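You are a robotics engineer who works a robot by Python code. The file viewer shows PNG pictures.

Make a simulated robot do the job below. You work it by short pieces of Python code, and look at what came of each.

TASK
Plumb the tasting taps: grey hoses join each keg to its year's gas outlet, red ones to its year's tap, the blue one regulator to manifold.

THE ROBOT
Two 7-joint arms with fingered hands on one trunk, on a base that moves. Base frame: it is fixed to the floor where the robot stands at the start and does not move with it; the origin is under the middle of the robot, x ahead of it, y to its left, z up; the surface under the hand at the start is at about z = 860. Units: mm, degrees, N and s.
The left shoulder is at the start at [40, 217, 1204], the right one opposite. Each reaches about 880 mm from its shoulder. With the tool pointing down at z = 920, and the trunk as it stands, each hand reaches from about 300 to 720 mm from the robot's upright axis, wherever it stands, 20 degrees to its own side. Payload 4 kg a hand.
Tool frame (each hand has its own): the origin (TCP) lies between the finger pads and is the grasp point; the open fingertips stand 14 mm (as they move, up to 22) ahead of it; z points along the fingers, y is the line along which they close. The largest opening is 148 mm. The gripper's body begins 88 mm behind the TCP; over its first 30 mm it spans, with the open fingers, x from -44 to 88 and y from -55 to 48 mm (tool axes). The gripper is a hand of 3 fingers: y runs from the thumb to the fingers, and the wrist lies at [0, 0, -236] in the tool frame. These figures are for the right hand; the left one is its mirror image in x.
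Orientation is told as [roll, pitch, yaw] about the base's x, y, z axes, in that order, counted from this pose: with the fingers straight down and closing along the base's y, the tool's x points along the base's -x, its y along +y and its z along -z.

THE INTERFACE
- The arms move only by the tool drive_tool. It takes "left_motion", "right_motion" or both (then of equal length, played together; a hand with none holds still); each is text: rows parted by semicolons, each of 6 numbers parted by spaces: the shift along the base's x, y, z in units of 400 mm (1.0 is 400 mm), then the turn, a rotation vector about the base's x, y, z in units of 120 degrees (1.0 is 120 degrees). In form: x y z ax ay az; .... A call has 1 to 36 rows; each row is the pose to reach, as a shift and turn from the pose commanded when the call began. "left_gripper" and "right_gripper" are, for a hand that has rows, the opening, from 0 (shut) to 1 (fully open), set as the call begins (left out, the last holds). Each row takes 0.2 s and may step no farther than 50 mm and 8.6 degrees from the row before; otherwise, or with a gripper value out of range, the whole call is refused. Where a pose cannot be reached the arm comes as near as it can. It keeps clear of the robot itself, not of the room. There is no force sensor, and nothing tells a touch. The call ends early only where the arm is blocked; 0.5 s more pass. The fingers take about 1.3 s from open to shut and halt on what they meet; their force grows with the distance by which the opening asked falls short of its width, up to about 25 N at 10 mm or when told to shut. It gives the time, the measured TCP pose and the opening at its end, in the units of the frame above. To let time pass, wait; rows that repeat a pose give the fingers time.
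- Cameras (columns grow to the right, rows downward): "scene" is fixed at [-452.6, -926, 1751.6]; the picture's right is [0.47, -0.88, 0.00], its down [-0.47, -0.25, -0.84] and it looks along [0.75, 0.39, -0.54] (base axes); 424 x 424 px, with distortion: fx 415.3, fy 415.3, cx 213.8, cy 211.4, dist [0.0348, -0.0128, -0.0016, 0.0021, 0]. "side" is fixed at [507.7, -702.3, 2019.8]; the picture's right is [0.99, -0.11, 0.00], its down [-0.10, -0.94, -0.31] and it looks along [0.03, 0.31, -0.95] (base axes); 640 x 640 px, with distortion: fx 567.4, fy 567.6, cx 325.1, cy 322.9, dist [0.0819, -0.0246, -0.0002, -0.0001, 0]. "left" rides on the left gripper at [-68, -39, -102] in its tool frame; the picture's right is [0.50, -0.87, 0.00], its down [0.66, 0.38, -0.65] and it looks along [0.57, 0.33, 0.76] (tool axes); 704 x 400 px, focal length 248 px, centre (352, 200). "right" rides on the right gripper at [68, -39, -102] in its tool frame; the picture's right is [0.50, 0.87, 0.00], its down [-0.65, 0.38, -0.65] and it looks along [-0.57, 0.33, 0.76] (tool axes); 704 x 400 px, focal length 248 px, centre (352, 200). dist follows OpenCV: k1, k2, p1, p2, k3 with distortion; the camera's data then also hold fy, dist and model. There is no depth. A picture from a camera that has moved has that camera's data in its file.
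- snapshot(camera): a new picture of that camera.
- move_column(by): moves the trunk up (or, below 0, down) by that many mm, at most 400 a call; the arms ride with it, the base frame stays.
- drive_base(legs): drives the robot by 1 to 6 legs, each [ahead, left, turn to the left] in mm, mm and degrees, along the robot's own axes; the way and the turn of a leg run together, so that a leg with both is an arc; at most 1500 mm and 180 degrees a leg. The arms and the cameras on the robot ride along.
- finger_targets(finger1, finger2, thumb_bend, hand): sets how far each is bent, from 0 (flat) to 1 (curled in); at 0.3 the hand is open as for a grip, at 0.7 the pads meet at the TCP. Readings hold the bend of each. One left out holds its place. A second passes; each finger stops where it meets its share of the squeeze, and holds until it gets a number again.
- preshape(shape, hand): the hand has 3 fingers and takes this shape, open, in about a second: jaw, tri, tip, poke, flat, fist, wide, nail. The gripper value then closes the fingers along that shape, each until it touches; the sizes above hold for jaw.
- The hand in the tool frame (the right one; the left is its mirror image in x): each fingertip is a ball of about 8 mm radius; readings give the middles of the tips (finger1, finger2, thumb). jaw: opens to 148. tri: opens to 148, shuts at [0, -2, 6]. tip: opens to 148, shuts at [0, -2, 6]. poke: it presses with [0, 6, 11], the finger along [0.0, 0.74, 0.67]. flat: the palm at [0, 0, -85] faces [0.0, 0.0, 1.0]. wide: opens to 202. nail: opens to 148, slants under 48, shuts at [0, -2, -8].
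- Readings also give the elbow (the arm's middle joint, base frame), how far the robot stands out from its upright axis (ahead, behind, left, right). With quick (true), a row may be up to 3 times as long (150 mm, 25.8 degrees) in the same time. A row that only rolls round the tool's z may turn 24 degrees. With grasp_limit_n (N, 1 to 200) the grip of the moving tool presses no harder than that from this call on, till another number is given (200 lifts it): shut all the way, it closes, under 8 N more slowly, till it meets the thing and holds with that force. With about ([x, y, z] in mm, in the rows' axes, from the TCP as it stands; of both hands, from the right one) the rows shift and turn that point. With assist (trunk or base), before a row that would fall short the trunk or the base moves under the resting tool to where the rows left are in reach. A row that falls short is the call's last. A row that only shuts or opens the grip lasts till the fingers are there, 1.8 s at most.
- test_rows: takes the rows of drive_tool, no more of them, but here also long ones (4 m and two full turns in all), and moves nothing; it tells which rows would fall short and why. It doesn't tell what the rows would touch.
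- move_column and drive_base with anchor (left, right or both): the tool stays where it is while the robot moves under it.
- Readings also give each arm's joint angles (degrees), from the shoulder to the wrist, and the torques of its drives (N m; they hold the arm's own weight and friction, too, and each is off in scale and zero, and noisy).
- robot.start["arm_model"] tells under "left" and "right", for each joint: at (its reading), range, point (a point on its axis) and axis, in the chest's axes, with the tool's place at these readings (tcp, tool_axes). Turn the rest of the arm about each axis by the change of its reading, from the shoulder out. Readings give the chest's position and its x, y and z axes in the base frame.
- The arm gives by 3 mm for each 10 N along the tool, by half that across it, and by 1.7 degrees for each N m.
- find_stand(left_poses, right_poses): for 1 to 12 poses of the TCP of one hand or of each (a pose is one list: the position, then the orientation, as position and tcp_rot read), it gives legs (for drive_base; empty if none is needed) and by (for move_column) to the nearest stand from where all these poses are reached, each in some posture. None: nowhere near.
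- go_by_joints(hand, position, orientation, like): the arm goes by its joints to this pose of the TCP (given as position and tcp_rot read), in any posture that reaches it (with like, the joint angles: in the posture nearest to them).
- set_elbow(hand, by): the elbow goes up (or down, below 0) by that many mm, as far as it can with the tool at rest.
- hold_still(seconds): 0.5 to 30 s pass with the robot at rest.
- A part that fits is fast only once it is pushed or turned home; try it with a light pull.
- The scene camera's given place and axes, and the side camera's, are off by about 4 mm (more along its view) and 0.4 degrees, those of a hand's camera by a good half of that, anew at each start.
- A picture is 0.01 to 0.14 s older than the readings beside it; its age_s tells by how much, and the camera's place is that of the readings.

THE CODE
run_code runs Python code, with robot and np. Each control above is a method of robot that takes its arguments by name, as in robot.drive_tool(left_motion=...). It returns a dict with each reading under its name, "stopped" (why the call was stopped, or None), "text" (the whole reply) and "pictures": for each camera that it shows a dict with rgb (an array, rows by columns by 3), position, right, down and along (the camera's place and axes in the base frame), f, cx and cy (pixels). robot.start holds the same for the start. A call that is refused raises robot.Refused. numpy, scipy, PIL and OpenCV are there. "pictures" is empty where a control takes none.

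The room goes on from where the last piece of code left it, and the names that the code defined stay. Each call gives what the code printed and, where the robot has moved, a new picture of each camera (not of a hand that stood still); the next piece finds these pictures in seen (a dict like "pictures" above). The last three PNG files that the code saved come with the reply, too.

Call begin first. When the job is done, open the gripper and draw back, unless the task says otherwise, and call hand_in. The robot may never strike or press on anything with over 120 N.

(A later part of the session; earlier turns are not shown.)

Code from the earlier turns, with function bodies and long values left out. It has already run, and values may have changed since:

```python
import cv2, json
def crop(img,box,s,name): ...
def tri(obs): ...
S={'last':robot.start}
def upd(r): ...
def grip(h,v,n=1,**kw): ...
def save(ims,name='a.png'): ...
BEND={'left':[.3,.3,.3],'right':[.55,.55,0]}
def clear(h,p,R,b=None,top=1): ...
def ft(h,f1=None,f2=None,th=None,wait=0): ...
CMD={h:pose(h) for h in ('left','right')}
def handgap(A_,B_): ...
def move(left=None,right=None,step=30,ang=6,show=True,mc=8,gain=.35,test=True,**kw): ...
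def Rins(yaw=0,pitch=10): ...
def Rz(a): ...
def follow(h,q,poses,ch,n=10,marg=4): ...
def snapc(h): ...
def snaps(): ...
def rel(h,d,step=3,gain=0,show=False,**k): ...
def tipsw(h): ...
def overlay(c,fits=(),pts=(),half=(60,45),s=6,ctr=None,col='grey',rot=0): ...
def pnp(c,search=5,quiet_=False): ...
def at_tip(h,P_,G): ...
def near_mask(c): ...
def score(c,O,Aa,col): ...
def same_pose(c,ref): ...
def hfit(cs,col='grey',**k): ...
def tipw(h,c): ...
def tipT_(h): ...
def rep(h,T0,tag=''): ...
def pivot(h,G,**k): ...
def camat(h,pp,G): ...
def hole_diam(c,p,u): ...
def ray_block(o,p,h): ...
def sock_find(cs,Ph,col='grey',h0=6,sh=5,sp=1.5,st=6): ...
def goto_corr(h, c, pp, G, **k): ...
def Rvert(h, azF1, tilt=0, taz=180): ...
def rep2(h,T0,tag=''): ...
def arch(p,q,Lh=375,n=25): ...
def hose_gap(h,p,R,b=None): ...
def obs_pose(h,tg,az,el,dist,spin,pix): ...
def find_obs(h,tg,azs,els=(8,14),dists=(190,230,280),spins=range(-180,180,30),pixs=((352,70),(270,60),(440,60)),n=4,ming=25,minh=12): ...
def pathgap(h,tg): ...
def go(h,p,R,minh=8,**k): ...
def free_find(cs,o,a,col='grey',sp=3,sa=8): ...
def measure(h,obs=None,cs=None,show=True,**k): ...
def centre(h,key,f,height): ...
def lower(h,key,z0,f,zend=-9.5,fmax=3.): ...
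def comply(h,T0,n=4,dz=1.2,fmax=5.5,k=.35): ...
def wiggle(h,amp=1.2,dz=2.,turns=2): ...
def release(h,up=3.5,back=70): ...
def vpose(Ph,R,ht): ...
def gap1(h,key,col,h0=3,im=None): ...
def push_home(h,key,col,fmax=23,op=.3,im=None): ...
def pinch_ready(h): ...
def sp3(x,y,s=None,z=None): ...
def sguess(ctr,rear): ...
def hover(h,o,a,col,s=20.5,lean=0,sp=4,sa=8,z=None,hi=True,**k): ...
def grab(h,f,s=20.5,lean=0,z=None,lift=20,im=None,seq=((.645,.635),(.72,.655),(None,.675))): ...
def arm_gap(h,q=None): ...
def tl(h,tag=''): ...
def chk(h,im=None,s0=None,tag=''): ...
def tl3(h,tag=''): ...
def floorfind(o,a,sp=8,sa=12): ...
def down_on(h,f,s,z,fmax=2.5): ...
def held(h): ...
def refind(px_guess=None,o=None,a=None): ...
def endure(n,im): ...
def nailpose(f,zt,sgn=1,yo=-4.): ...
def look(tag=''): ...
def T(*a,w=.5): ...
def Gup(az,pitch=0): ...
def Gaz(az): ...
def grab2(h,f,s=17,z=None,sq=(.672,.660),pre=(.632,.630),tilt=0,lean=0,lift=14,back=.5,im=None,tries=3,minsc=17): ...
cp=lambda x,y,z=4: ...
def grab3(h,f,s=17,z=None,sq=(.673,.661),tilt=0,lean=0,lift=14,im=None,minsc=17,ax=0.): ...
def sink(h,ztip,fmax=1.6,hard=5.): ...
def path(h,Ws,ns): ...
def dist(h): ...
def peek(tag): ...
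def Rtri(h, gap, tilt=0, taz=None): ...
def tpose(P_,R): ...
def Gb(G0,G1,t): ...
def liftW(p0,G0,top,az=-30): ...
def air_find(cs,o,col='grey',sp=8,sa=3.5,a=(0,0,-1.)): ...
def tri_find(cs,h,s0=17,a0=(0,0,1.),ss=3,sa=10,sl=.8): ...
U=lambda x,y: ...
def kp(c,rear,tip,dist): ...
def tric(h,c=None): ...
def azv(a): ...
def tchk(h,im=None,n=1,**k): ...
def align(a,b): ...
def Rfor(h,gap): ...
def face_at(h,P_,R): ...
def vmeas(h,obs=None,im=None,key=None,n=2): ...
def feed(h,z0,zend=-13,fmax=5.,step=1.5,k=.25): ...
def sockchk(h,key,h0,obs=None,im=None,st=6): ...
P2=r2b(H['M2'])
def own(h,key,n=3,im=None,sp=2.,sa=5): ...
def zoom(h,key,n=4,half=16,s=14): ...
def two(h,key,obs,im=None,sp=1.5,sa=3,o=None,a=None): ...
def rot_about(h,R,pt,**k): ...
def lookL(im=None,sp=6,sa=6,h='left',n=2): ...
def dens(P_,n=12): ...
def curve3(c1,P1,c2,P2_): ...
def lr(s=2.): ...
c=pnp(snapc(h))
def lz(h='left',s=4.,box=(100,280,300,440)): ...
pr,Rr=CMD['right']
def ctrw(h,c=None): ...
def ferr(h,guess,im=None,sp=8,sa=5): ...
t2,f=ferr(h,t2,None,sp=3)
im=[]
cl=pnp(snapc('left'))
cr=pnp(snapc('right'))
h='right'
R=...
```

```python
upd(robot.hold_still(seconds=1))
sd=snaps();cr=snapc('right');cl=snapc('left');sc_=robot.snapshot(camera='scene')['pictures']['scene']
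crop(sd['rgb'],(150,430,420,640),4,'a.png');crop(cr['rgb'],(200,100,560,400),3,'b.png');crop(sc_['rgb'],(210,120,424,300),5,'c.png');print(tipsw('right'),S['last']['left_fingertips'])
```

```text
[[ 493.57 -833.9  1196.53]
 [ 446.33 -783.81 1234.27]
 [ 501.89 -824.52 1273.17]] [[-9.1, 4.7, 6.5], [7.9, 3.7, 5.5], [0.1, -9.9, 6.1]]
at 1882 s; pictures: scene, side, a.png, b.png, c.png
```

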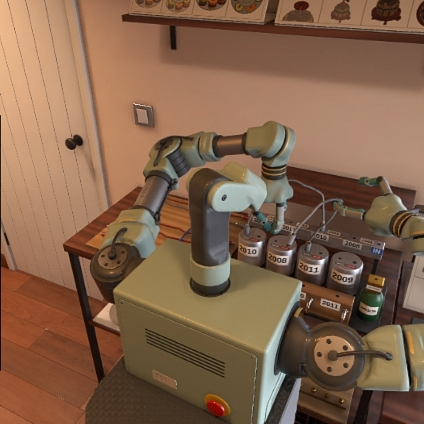

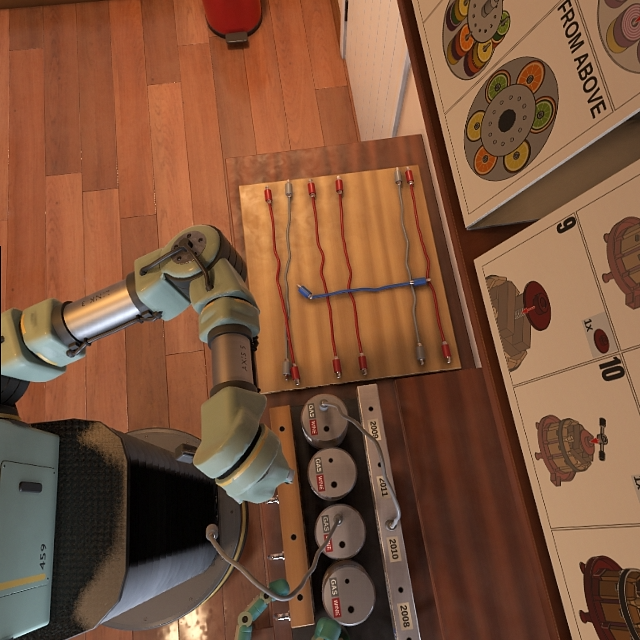

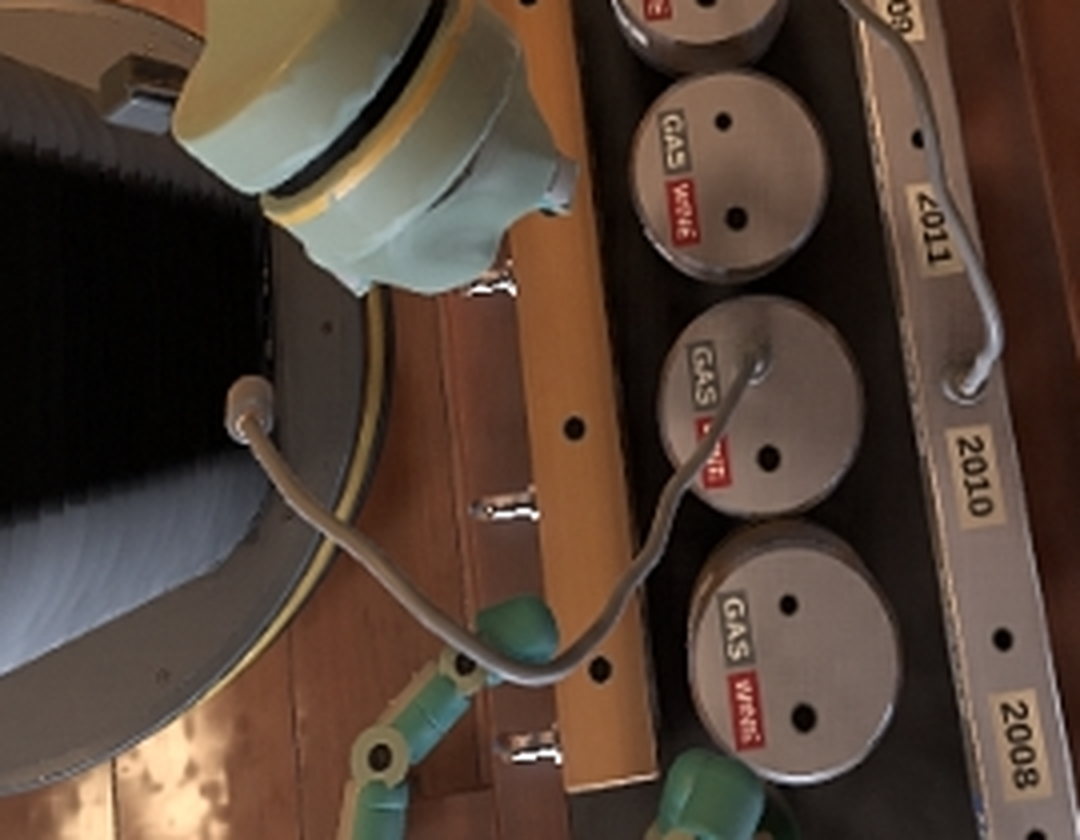

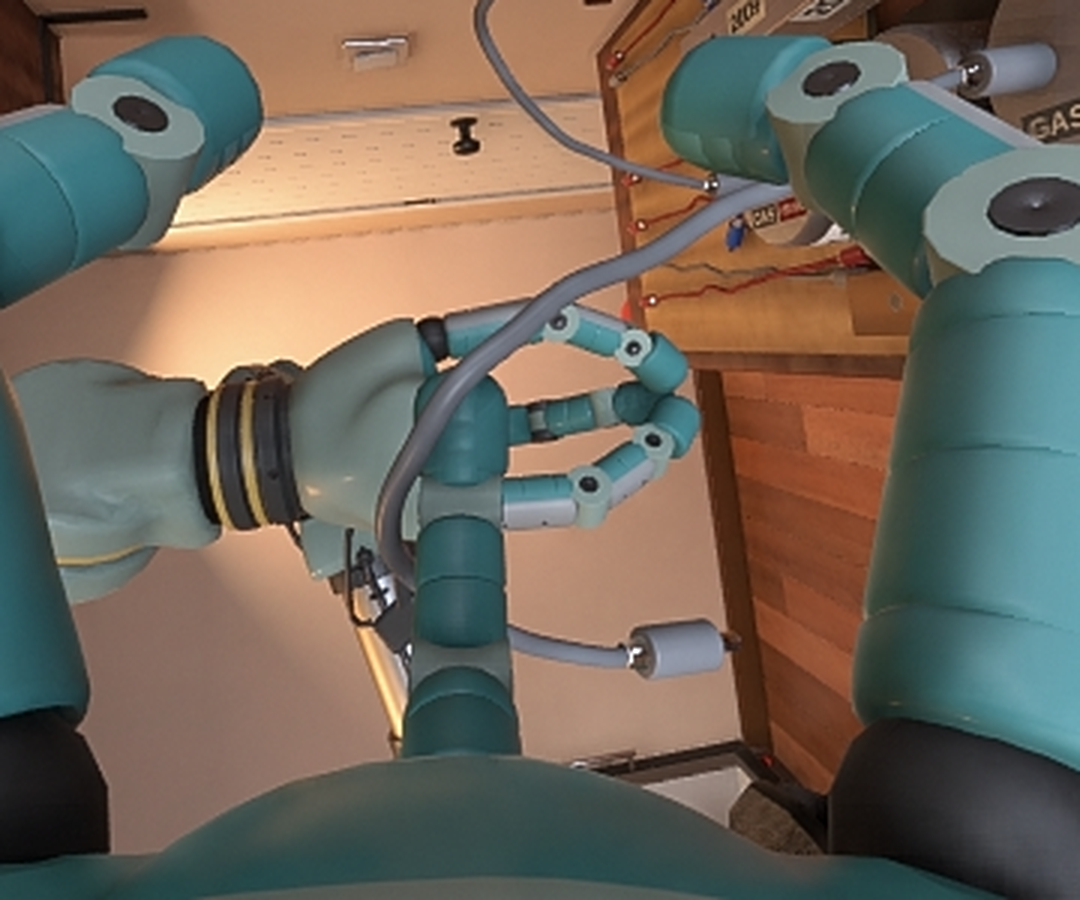

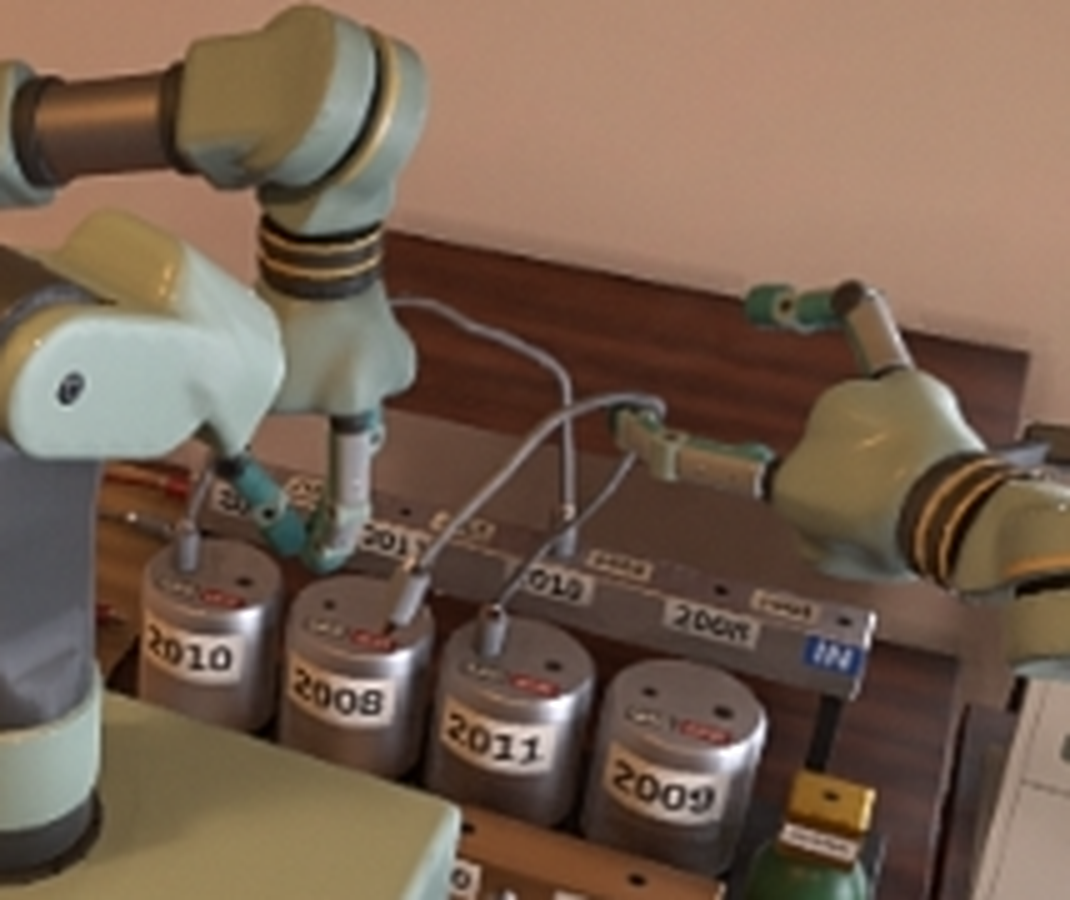

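```python
grip('left',.55);BEND['left']=[.49]*3
pl=ctrw('left');move(left=tpose(pl+[20,70,10],Rtri('left',-75,10)),step=12,show=False)
h='right';p,R=CMD[h]
rel(h,R[:,2]*25+[0,0,-5],step=5)
ft(h,.6,.6,.6);ft(h,.71,.71,.70)
move(right=(pr+[-35,0,45],Rr),step=6,show=False);upd(robot.hold_still(seconds=2))
cl=snapc('left');save(overlay(cl,pts=[ctrw('left',cl)],half=(230,170),s=2,ctr=(300,200)));print(ctrw('left'))
```

```text
[ 438.77 -569.   1139.09]
at 1894 s; pictures: scene, right, left, side, a.png
```

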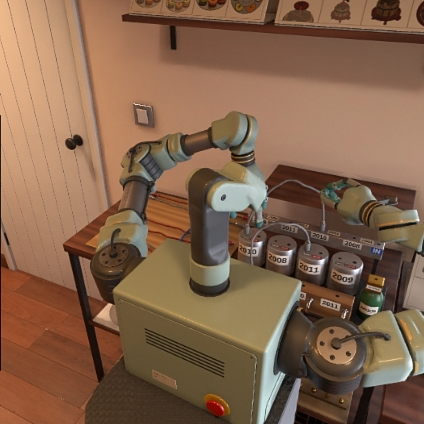

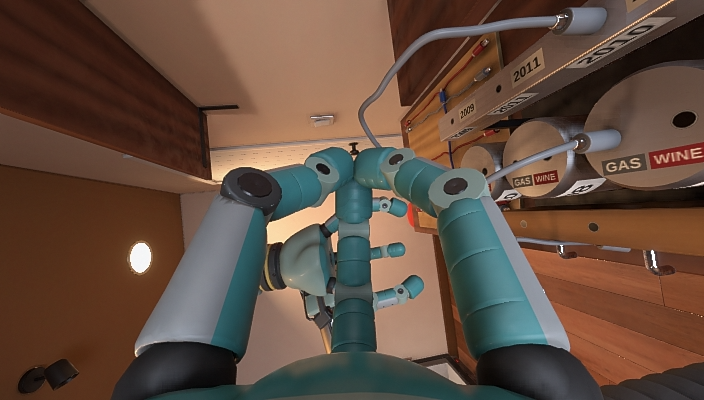

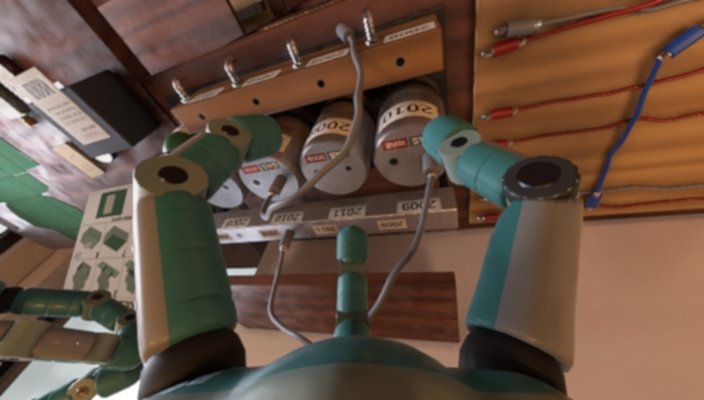

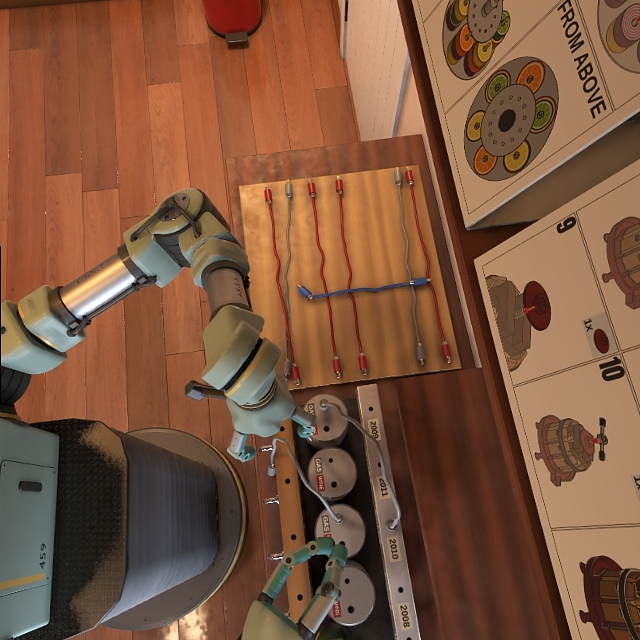

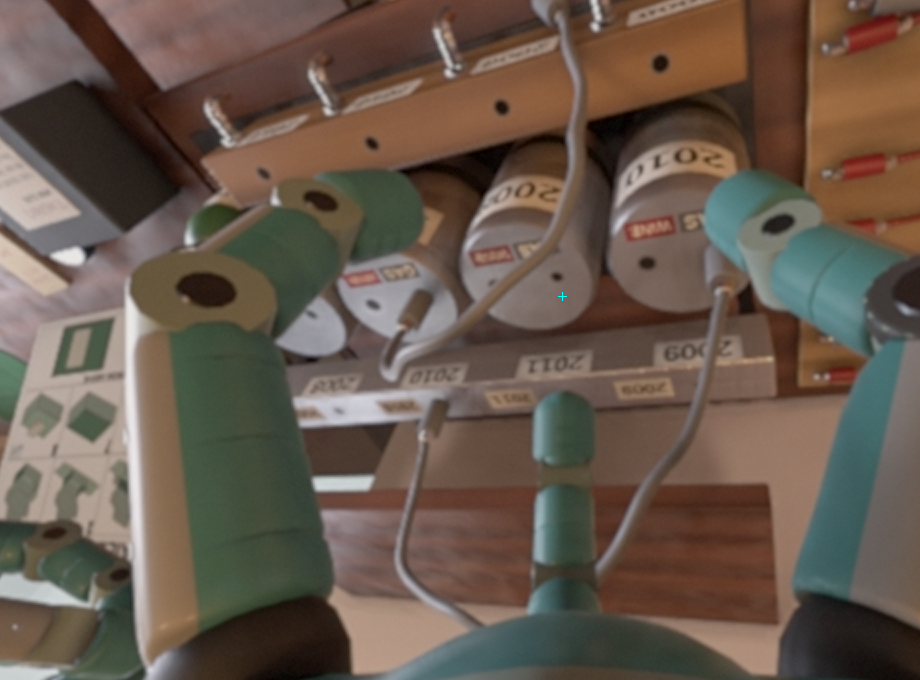

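```python
sd=snaps();cl=pnp(snapc('left'))
crop(sd['rgb'],(240,420,380,560),7,'a.png');crop(cl['rgb'],(240,10,400,240),5,'b.png')
```

```text
pnp {'T1': 0.1, 'W1': 0.1, 'T2': 0.1, 'G2': 0.0, 'T3': 0.1, 'W3': 0.2, 'T4': 0.1} shift [-1.99  1.18 -0.09]
at 1894 s; pictures: a.png, b.png
```

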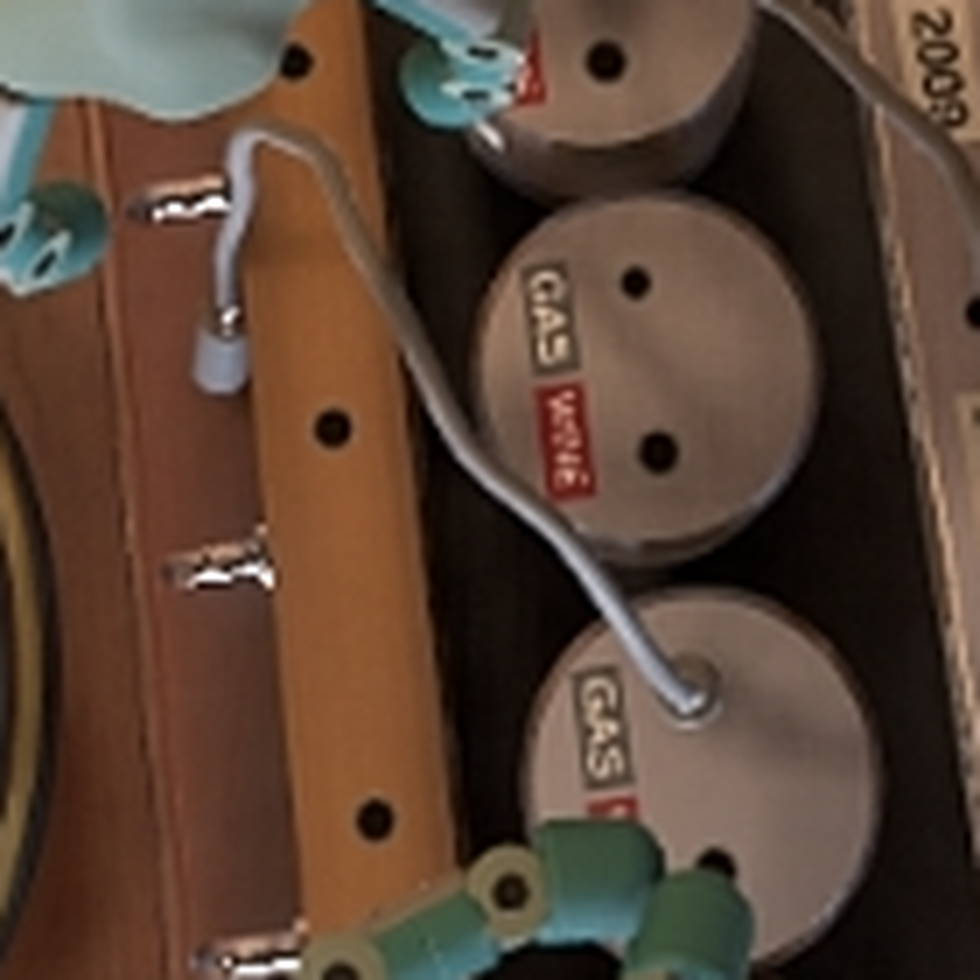

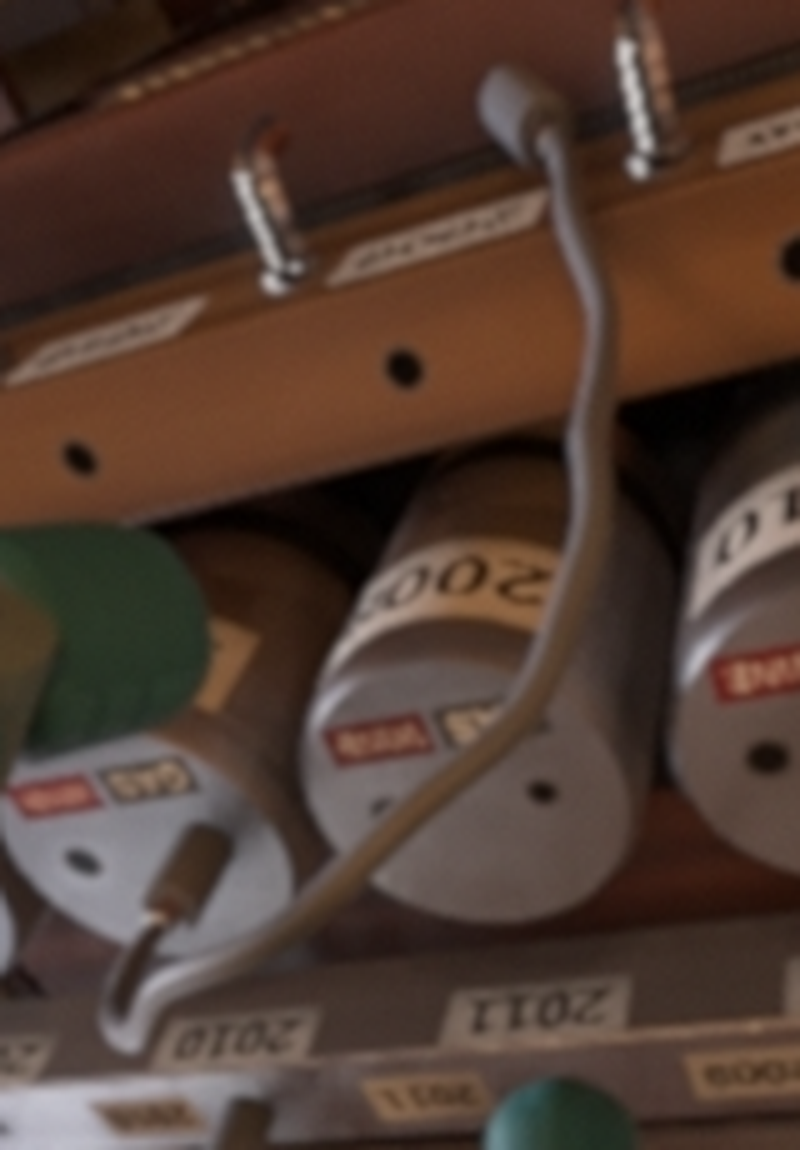

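```python
Ps=np.array([(695,705),(640,645),(565,545),(470,460),(400,320),(320,160),(270,133),(238,160),(235,240),(228,315)])/7+[240,420]-.5+.5/7
Pl=np.array([(155,915),(118,1000),(125,1045),(150,995),(250,950),(370,855),(510,730),(575,590),(590,440),(595,300),(550,140)])/5+[240,10]-.5+.1
cv_=curve3(cl,Pl,sd,Ps)
for x in cv_: print(x[0].round(),round(x[1],1),x[2])
q0=S['last']['right_joint angles'];print(q0)
for yaw in (40,50,60):
  for pit in (10,25):
    R=Rins(yaw,pit)@Rz(-60);q,e=follow('right',q0,[(np.array([500,-720,1130.]),R),(np.array([490,-660,1090.]),R),(np.array([510,-740,1220.]),R)],None,n=5);print(yaw,pit,round(e,1),np.round(q))
```

```text
[ 437. -618. 1143.] 0.2 114
[ 518. -703. 1075.] 0.0 9
[ 501. -677. 1105.] 0.0 28
[ 484. -661. 1109.] 0.0 42
[ 472. -634. 1112.] 0.2 60
[ 439. -593. 1134.] 0.2 99
[ 453. -588. 1089.] 0.1 87
[ 447. -580. 1061.] 0.1 90
[ 458. -593.  973.] 0.0 76
[ 460. -607.  868.] 0.4 64
[ 415. -603.  895.] 0.3 118
[113.8, 57.8, -104.4, 131.1, 36.5, -28.0, -66.5]
40 10 0.0 [ 130.   48. -125.  136.   16.  -43. -118.]
40 25 0.0 [ 149.   36. -142.  129.   29.  -24. -122.]
50 10 0.0 [ 129.   52. -126.  130.    1.  -22. -120.]
50 25 0.1 [ 147.   39. -143.  124.   16.   -7. -127.]
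60 10 0.0 [ 122.   55. -119.  122.  -15.   -2. -119.]
60 25 0.0 [ 142.   43. -139.  117.   -6.    9. -122.]
at 1894 s; pictures: none, as the robot has not moved
```

```python
move(left=tpose([440,-530,1180],Rtri('left',-110,8,90)),step=15,show=False)
h='right';grip(h,.55);BEND[h]=[.49]*3
R=Rins(45,15)@Rz(-60);hp=np.array([490,-667,1108.]);pc=hp+R[:,2]*24+[0,0,6]
move(right=(pc-R[:,2]*75+[0,0,25],R),step=15,show=False)
move(right=(pc-R[:,2]*65,R),step=15,show=False)
c=pnp(snapc(h));save(overlay(c,pts=[hp]+[x[0] for x in cv_[1:5]],half=(200,150),s=3,ctr=(352,150)))
```

```text
Traceback (most recent call last):
  File "code225", line 4, in <module>
    move(right=(pc-R[:,2]*75+[0,0,25],R),step=15,show=False)
    ~~~~^^^^^^^^^^^^^^^^^^^^^^^^^^^^^^^^^^^^^^^^^^^^^^^^^^^^
  File "code16", line 79, in move
    if 'short' in t and 'no row' not in t.lower() and 'none' not in t.lower(): raise RuntimeError(t[:900])
                                                                               ^^^^^^^^^^^^^^^^^^^^^^^^^^^
RuntimeError: right hand would fall short: row 15 (row 15: joint 4 at its end (1 is at the shoulder); short by 7.0 mm and 5.0 degrees; the last pose is in reach with the trunk moved by -50.0 mm; with assist the robot looks for a place from which the rows are in reach)
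right fingertips at the last pose, as now bent (base frame): [[493.0, -723.0, 1174.0], [450.0, -707.0, 1105.0], [434.0, -664.0, 1174.0]]
at 1897 s; pictures: scene, right, left, side
```

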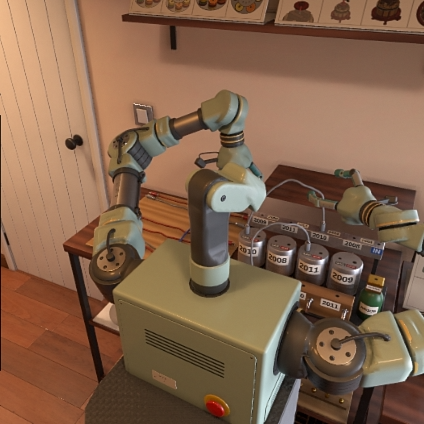

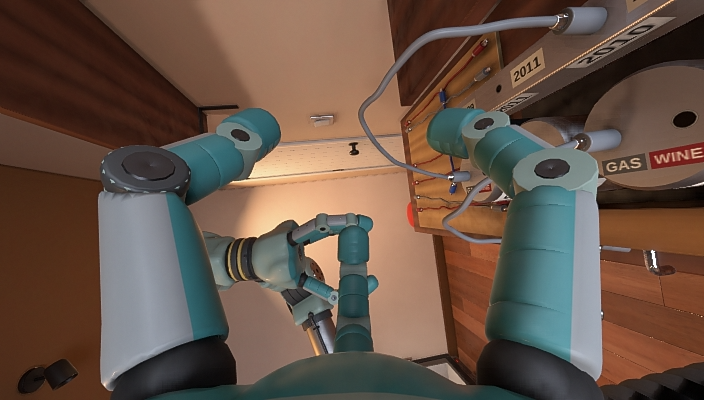

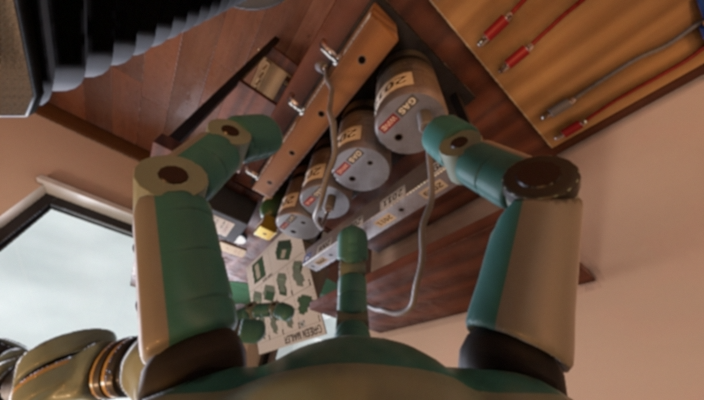

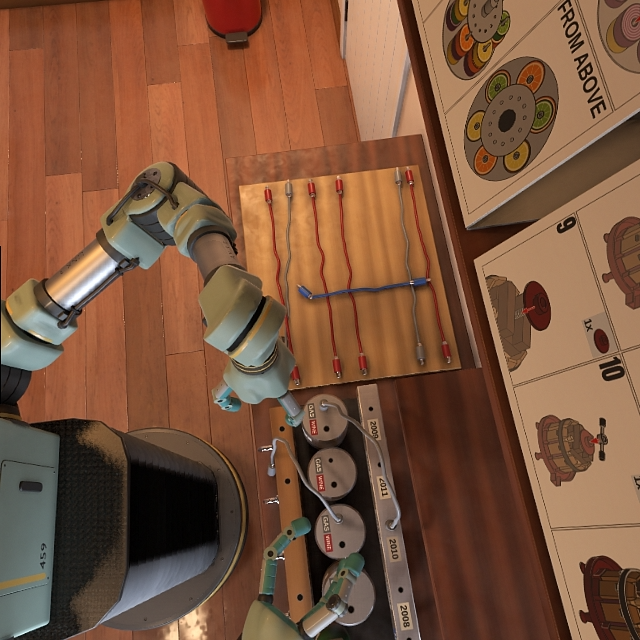

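```python
h='right'
R=Rins(58,22)@Rz(-60);hp=np.array([490,-667,1108.]);pc=hp+R[:,2]*24+[0,0,6]
move(right=(pc-R[:,2]*75+[0,0,25],R),step=15,show=False)
move(right=(pc-R[:,2]*65,R),step=15,show=False)
c=pnp(snapc(h));save(overlay(c,pts=[hp]+[x[0] for x in cv_[1:5]],half=(200,150),s=3,ctr=(352,150)))
```

```text
pnp {'T1': 0.1, 'W1': 0.2, 'M1': 0.2, 'T2': 0.1, 'G2': 0.1, 'W2': 0.1, 'W3': 0.0, 'M5': 0.0} shift [ 0.3  -0.72 -1.94]
at 1902 s; pictures: scene, right, side, a.png
```

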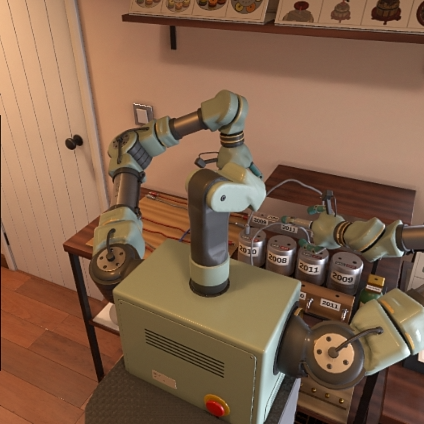

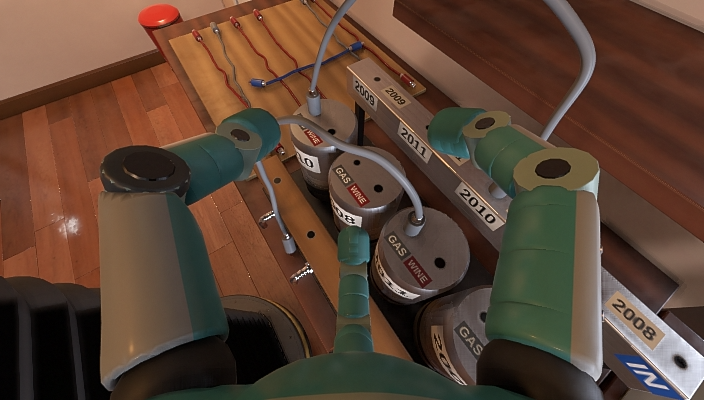

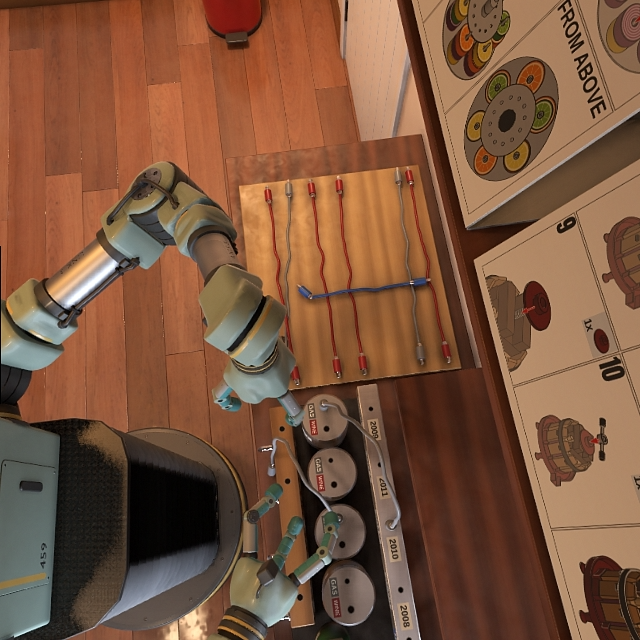

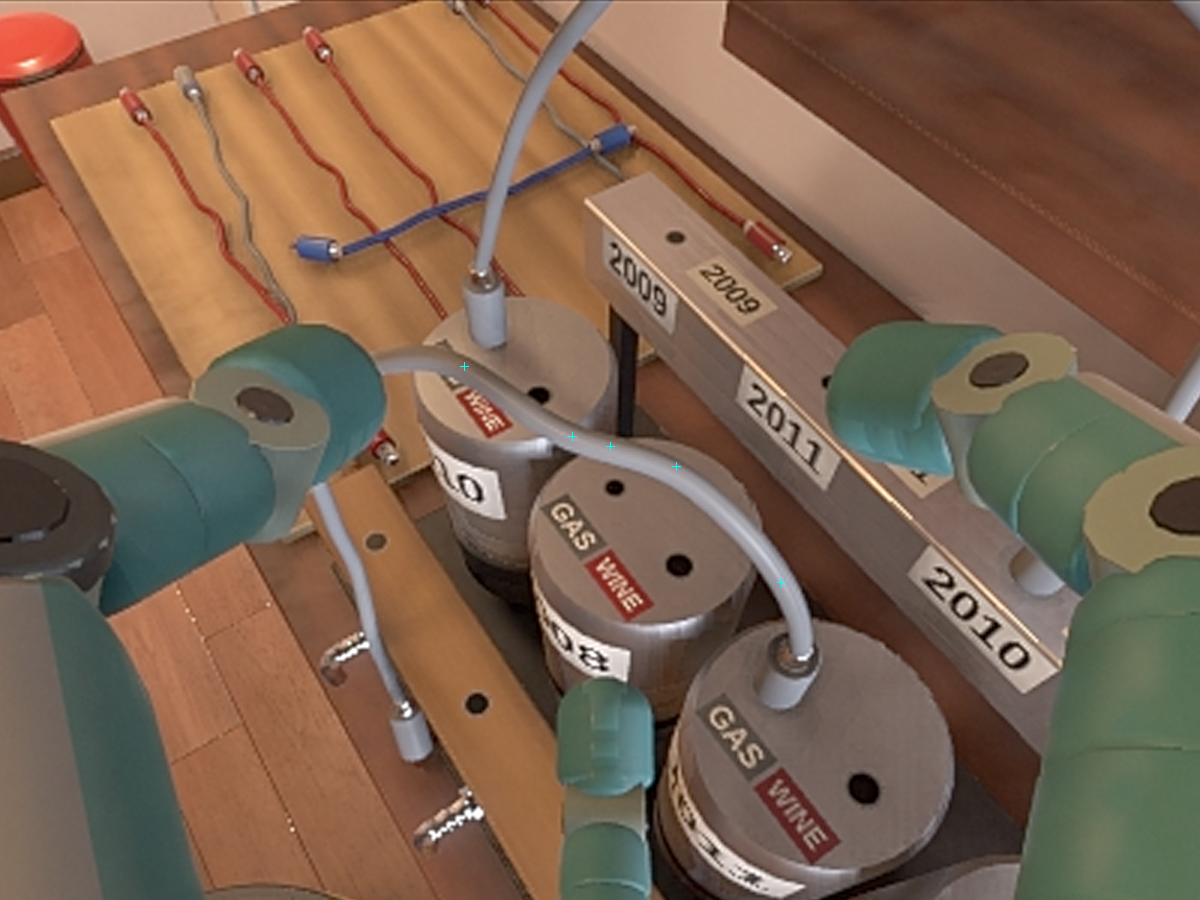

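```python
h='right'
move(right=(pc,R),step=10,show=False);ft(h,.71,.71,.70)
move(right=(pc+[-20,5,85],R),step=7,show=False)
move(right=(np.array([522,-705,1218.]),R),step=6,show=False);upd(robot.hold_still(seconds=2))
c=snapc(h);print(tipsw(h).mean(0))
```

```text
[ 524.17 -700.65 1214.3 ]
at 1914 s; pictures: scene, right, side
```

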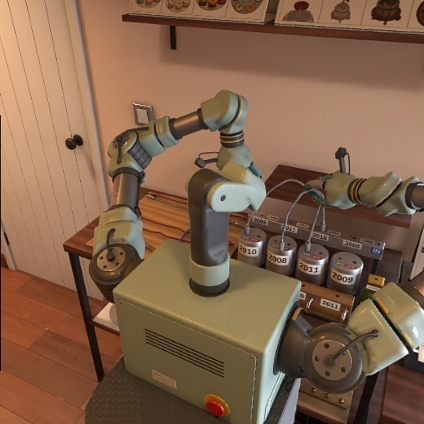

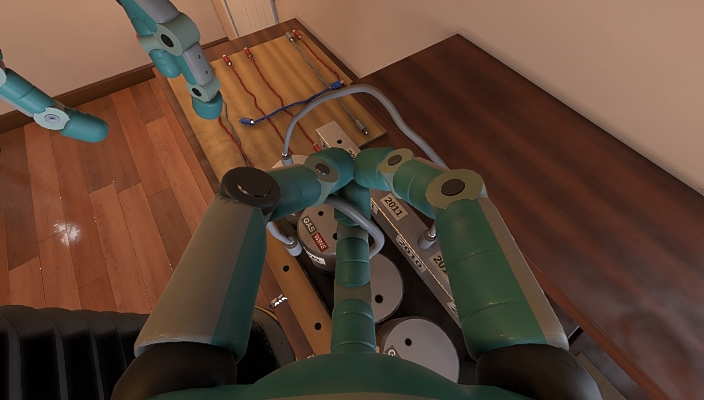

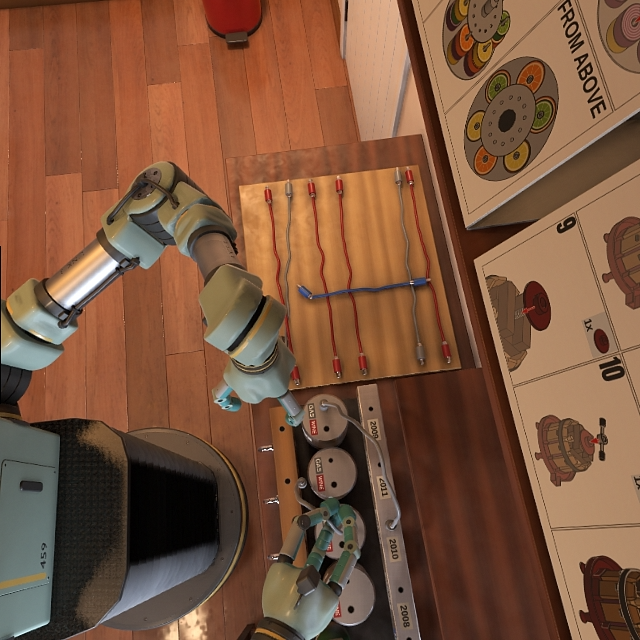

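```python
h='right';rel(h,[0,0,30],step=4);upd(robot.hold_still(seconds=2))
sd=snaps();cr=pnp(snapc('right'));cl=pnp(snapc('left'))
save([cv2.resize(sd['rgb'][450:550,270:370],None,fx=6,fy=6,interpolation=cv2.INTER_CUBIC),cv2.resize(cr['rgb'][170:320,230:380],None,fx=4,fy=4,interpolation=cv2.INTER_CUBIC),cv2.resize(cl['rgb'][100:400,200:400],None,fx=2,fy=2,interpolation=cv2.INTER_CUBIC)])
```

```text
pnp {'G2': 0.1, 'G4': 0.0} shift [-0.25 -0.91 -0.51]
pnp {'T1': 0.2, 'W1': 0.1, 'T2': 0.1, 'G2': 0.1, 'W2': 0.1, 'M2': 0.5, 'W3': 0.3, 'T4': 0.0, 'G4': 0.2, 'W4': 0.2} shift [-1.76  2.35  0.48]
at 1921 s; pictures: scene, right, side, a.png
```

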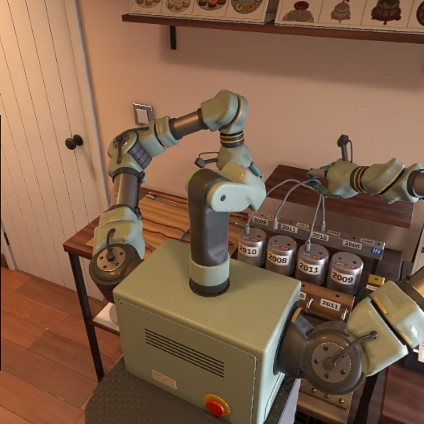

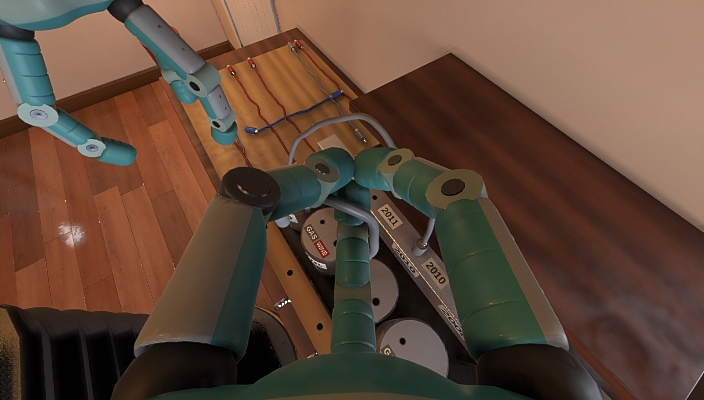

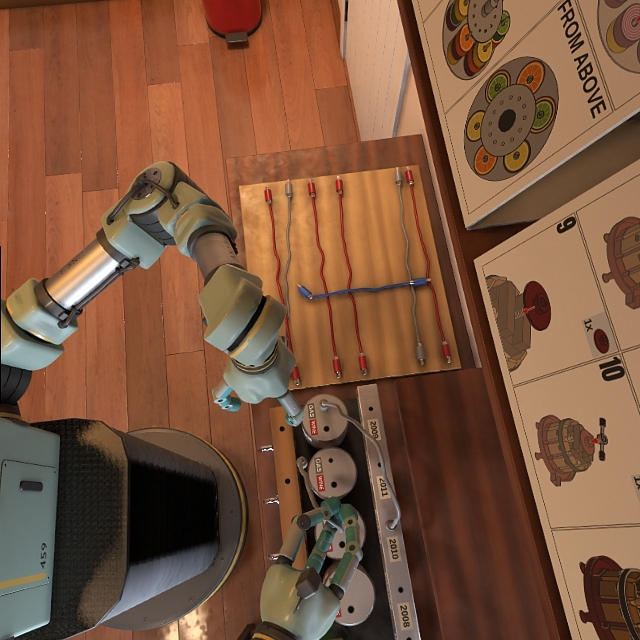

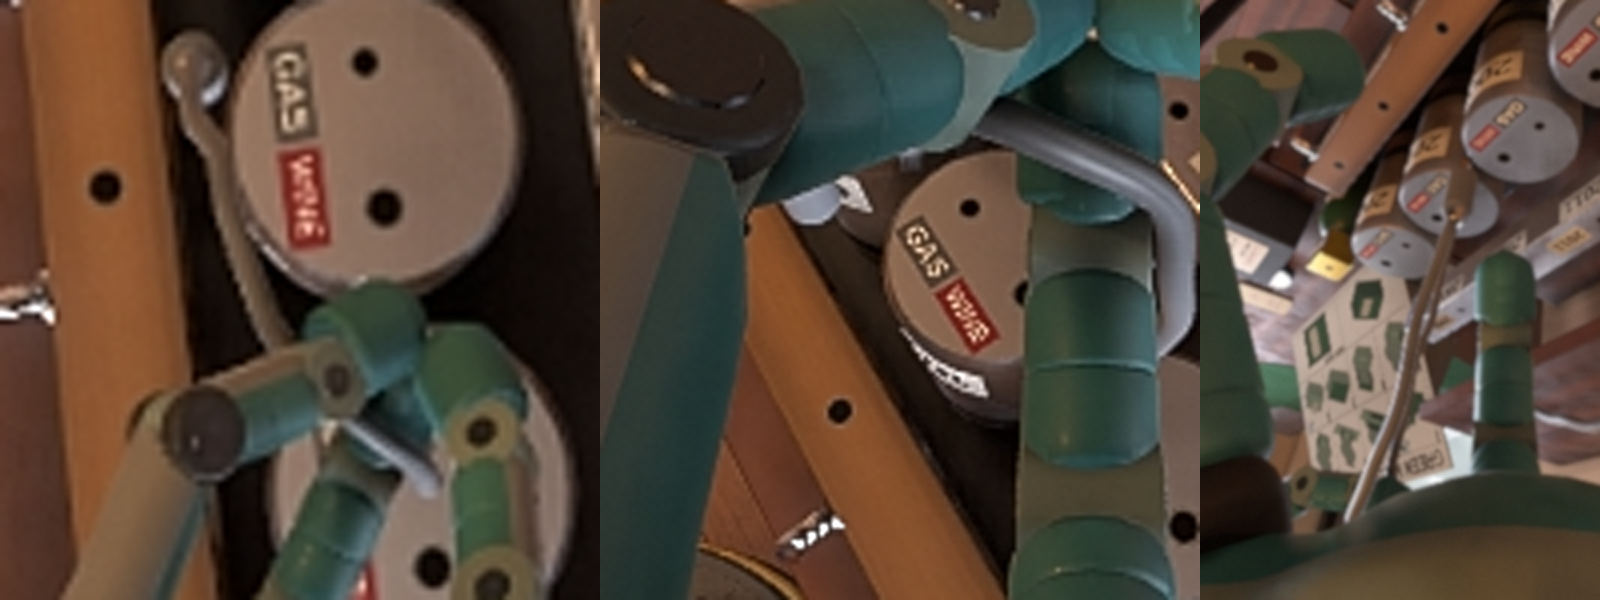

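```python
top,err=tri([(sd,300.6,463.8),(cl,326.3,208.8)]);print(top,err)
q0=S['last']['left_joint angles'];print(q0)
for g1,g2 in ((-195,-238),(-75,2)):
    R1=Rtri('left',g1,18,105);R2=Rtri('left',g2,3,180)
    Rm=Rtri('left',(g1-110)/2,12,105)
    q,e=follow('left',q0,[tpose(top+[-10,50,30],Rm),tpose(top,R1)],None);q2,e2=follow('left',q,[vpose(P2,R2,70),vpose(P2,R2,30)],None)
    print(g1,round(e,1),np.round(q),round(e2,1),np.round(q2),handgap(tpose(top,R1),CMD['right']),clear('left',*vpose(P2,R2,35),b=[.68]*3))
```

```text
[ 478.17 -626.49 1116.13] [1.35 1.35]
[108.5, 34.8, -73.6, 99.4, 162.8, -133.6, 11.0]
-195 0.1 [  82.   18.  -47.   99.  148. -148.  -58.] 0.0 [  86.   -1.  -48.   53.  125. -159. -126.] 57.06492579040835 (14.3, 'shelf', 'f3_1')
-75 0.0 [ 101.   27.  -77.   99.  137. -106.   33.] 0.0 [ 106.    4. -103.   53.  142. -108.   83.] 57.06492579040835 (14.3, 'shelf', 'f1_1')
at 1921 s; pictures: none, as the robot has not moved
```

```python
h='left';R1=Rtri('left',-195,15,105)
move(left=tpose(top+[-30,75,55],Rtri('left',-150,12,105)),step=12,show=False)
move(left=tpose(top+[-15,55,25],R1),step=12,show=False)
move(left=tpose(top+[-7,27,5],R1),step=6,show=False);upd(robot.hold_still(seconds=1))
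im=[];t2,f=ferr(h,top,im,sp=5);cl=snapc(h);im.append(overlay(cl,pts=[ctrw(h,cl),top],half=(150,135),s=2,ctr=(352,200)));save(im)
```

```text
top [ 477.8 -628.5 1121.4] tool [ 25.1 -13.1  13.7] a [-0.03 -0.04 -1.  ] sc 19
at 1933 s; pictures: scene, left, side, a.png
```

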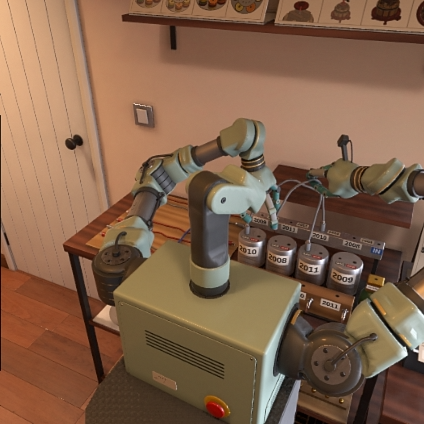

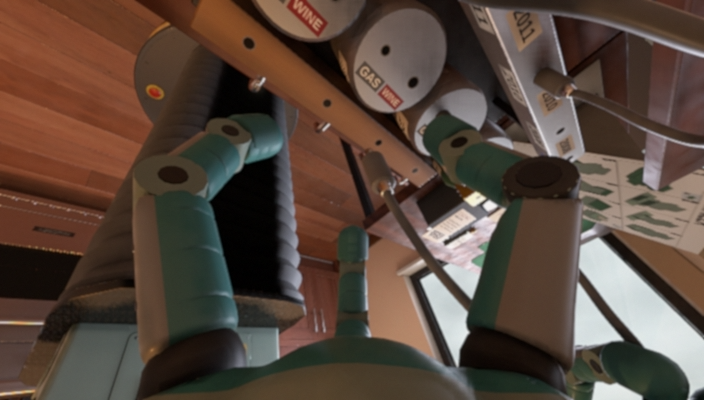

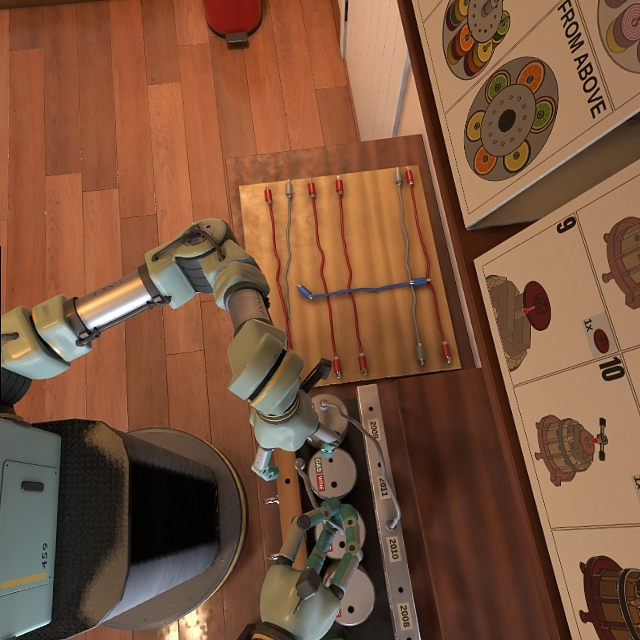

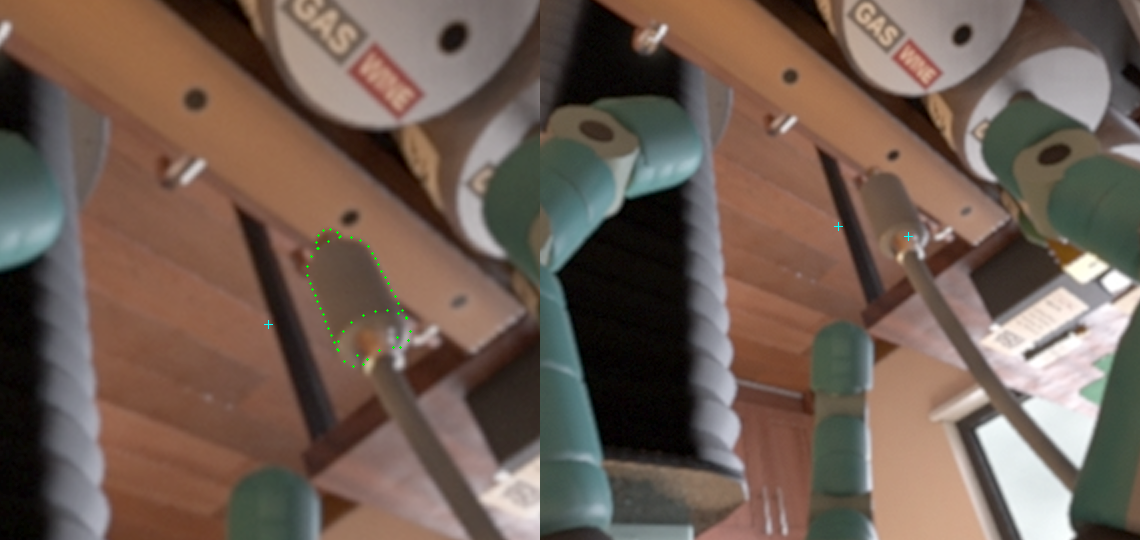

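```python
cl=pnp(snapc(h));t3,err=tri([(sd,300.6,463.8),(cl,385.5,193.5)]);print(t3,err)
d=t3+[0,-.5,4]-ctrw(h,cl);print(d);rel(h,d,step=4);upd(robot.hold_still(seconds=1))
im=[];t2,f=ferr(h,t3,im,sp=3);cl=pnp(snapc(h));cr=pnp(snapc('right'));sd2=snaps()
im+=[overlay(cr,pts=[ctrw(h,cl)],half=(45,45),s=6),overlay(sd2,pts=[ctrw(h,cl)],half=(45,45),s=6)];save(im)
```

```text
pnp {'T1': 0.1, 'T2': 0.0, 'G2': 0.2, 'W2': 0.2, 'T3': 0.1, 'T4': 0.1, 'M4': 0.1} shift [-1.73  2.08 -0.9 ]
[ 474.99 -626.69 1120.81] [2.27 2.27]
[  5.39 -29.37   4.18]
top [ 473.7 -630.1 1121.6] tool [0.6 3.4 9.4] a [ 0.01 -0.05 -1.  ] sc 18
pnp {'T1': 0.1, 'T2': 0.0, 'G2': 0.1, 'W2': 0.2, 'T3': 0.0, 'T4': 0.1, 'M4': 0.0} shift [-1.17  2.39 -0.54]
pnp {'G2': 0.0, 'G4': 0.0} shift [-0.01 -0.95 -0.03]
at 1936 s; pictures: scene, left, side, a.png
```

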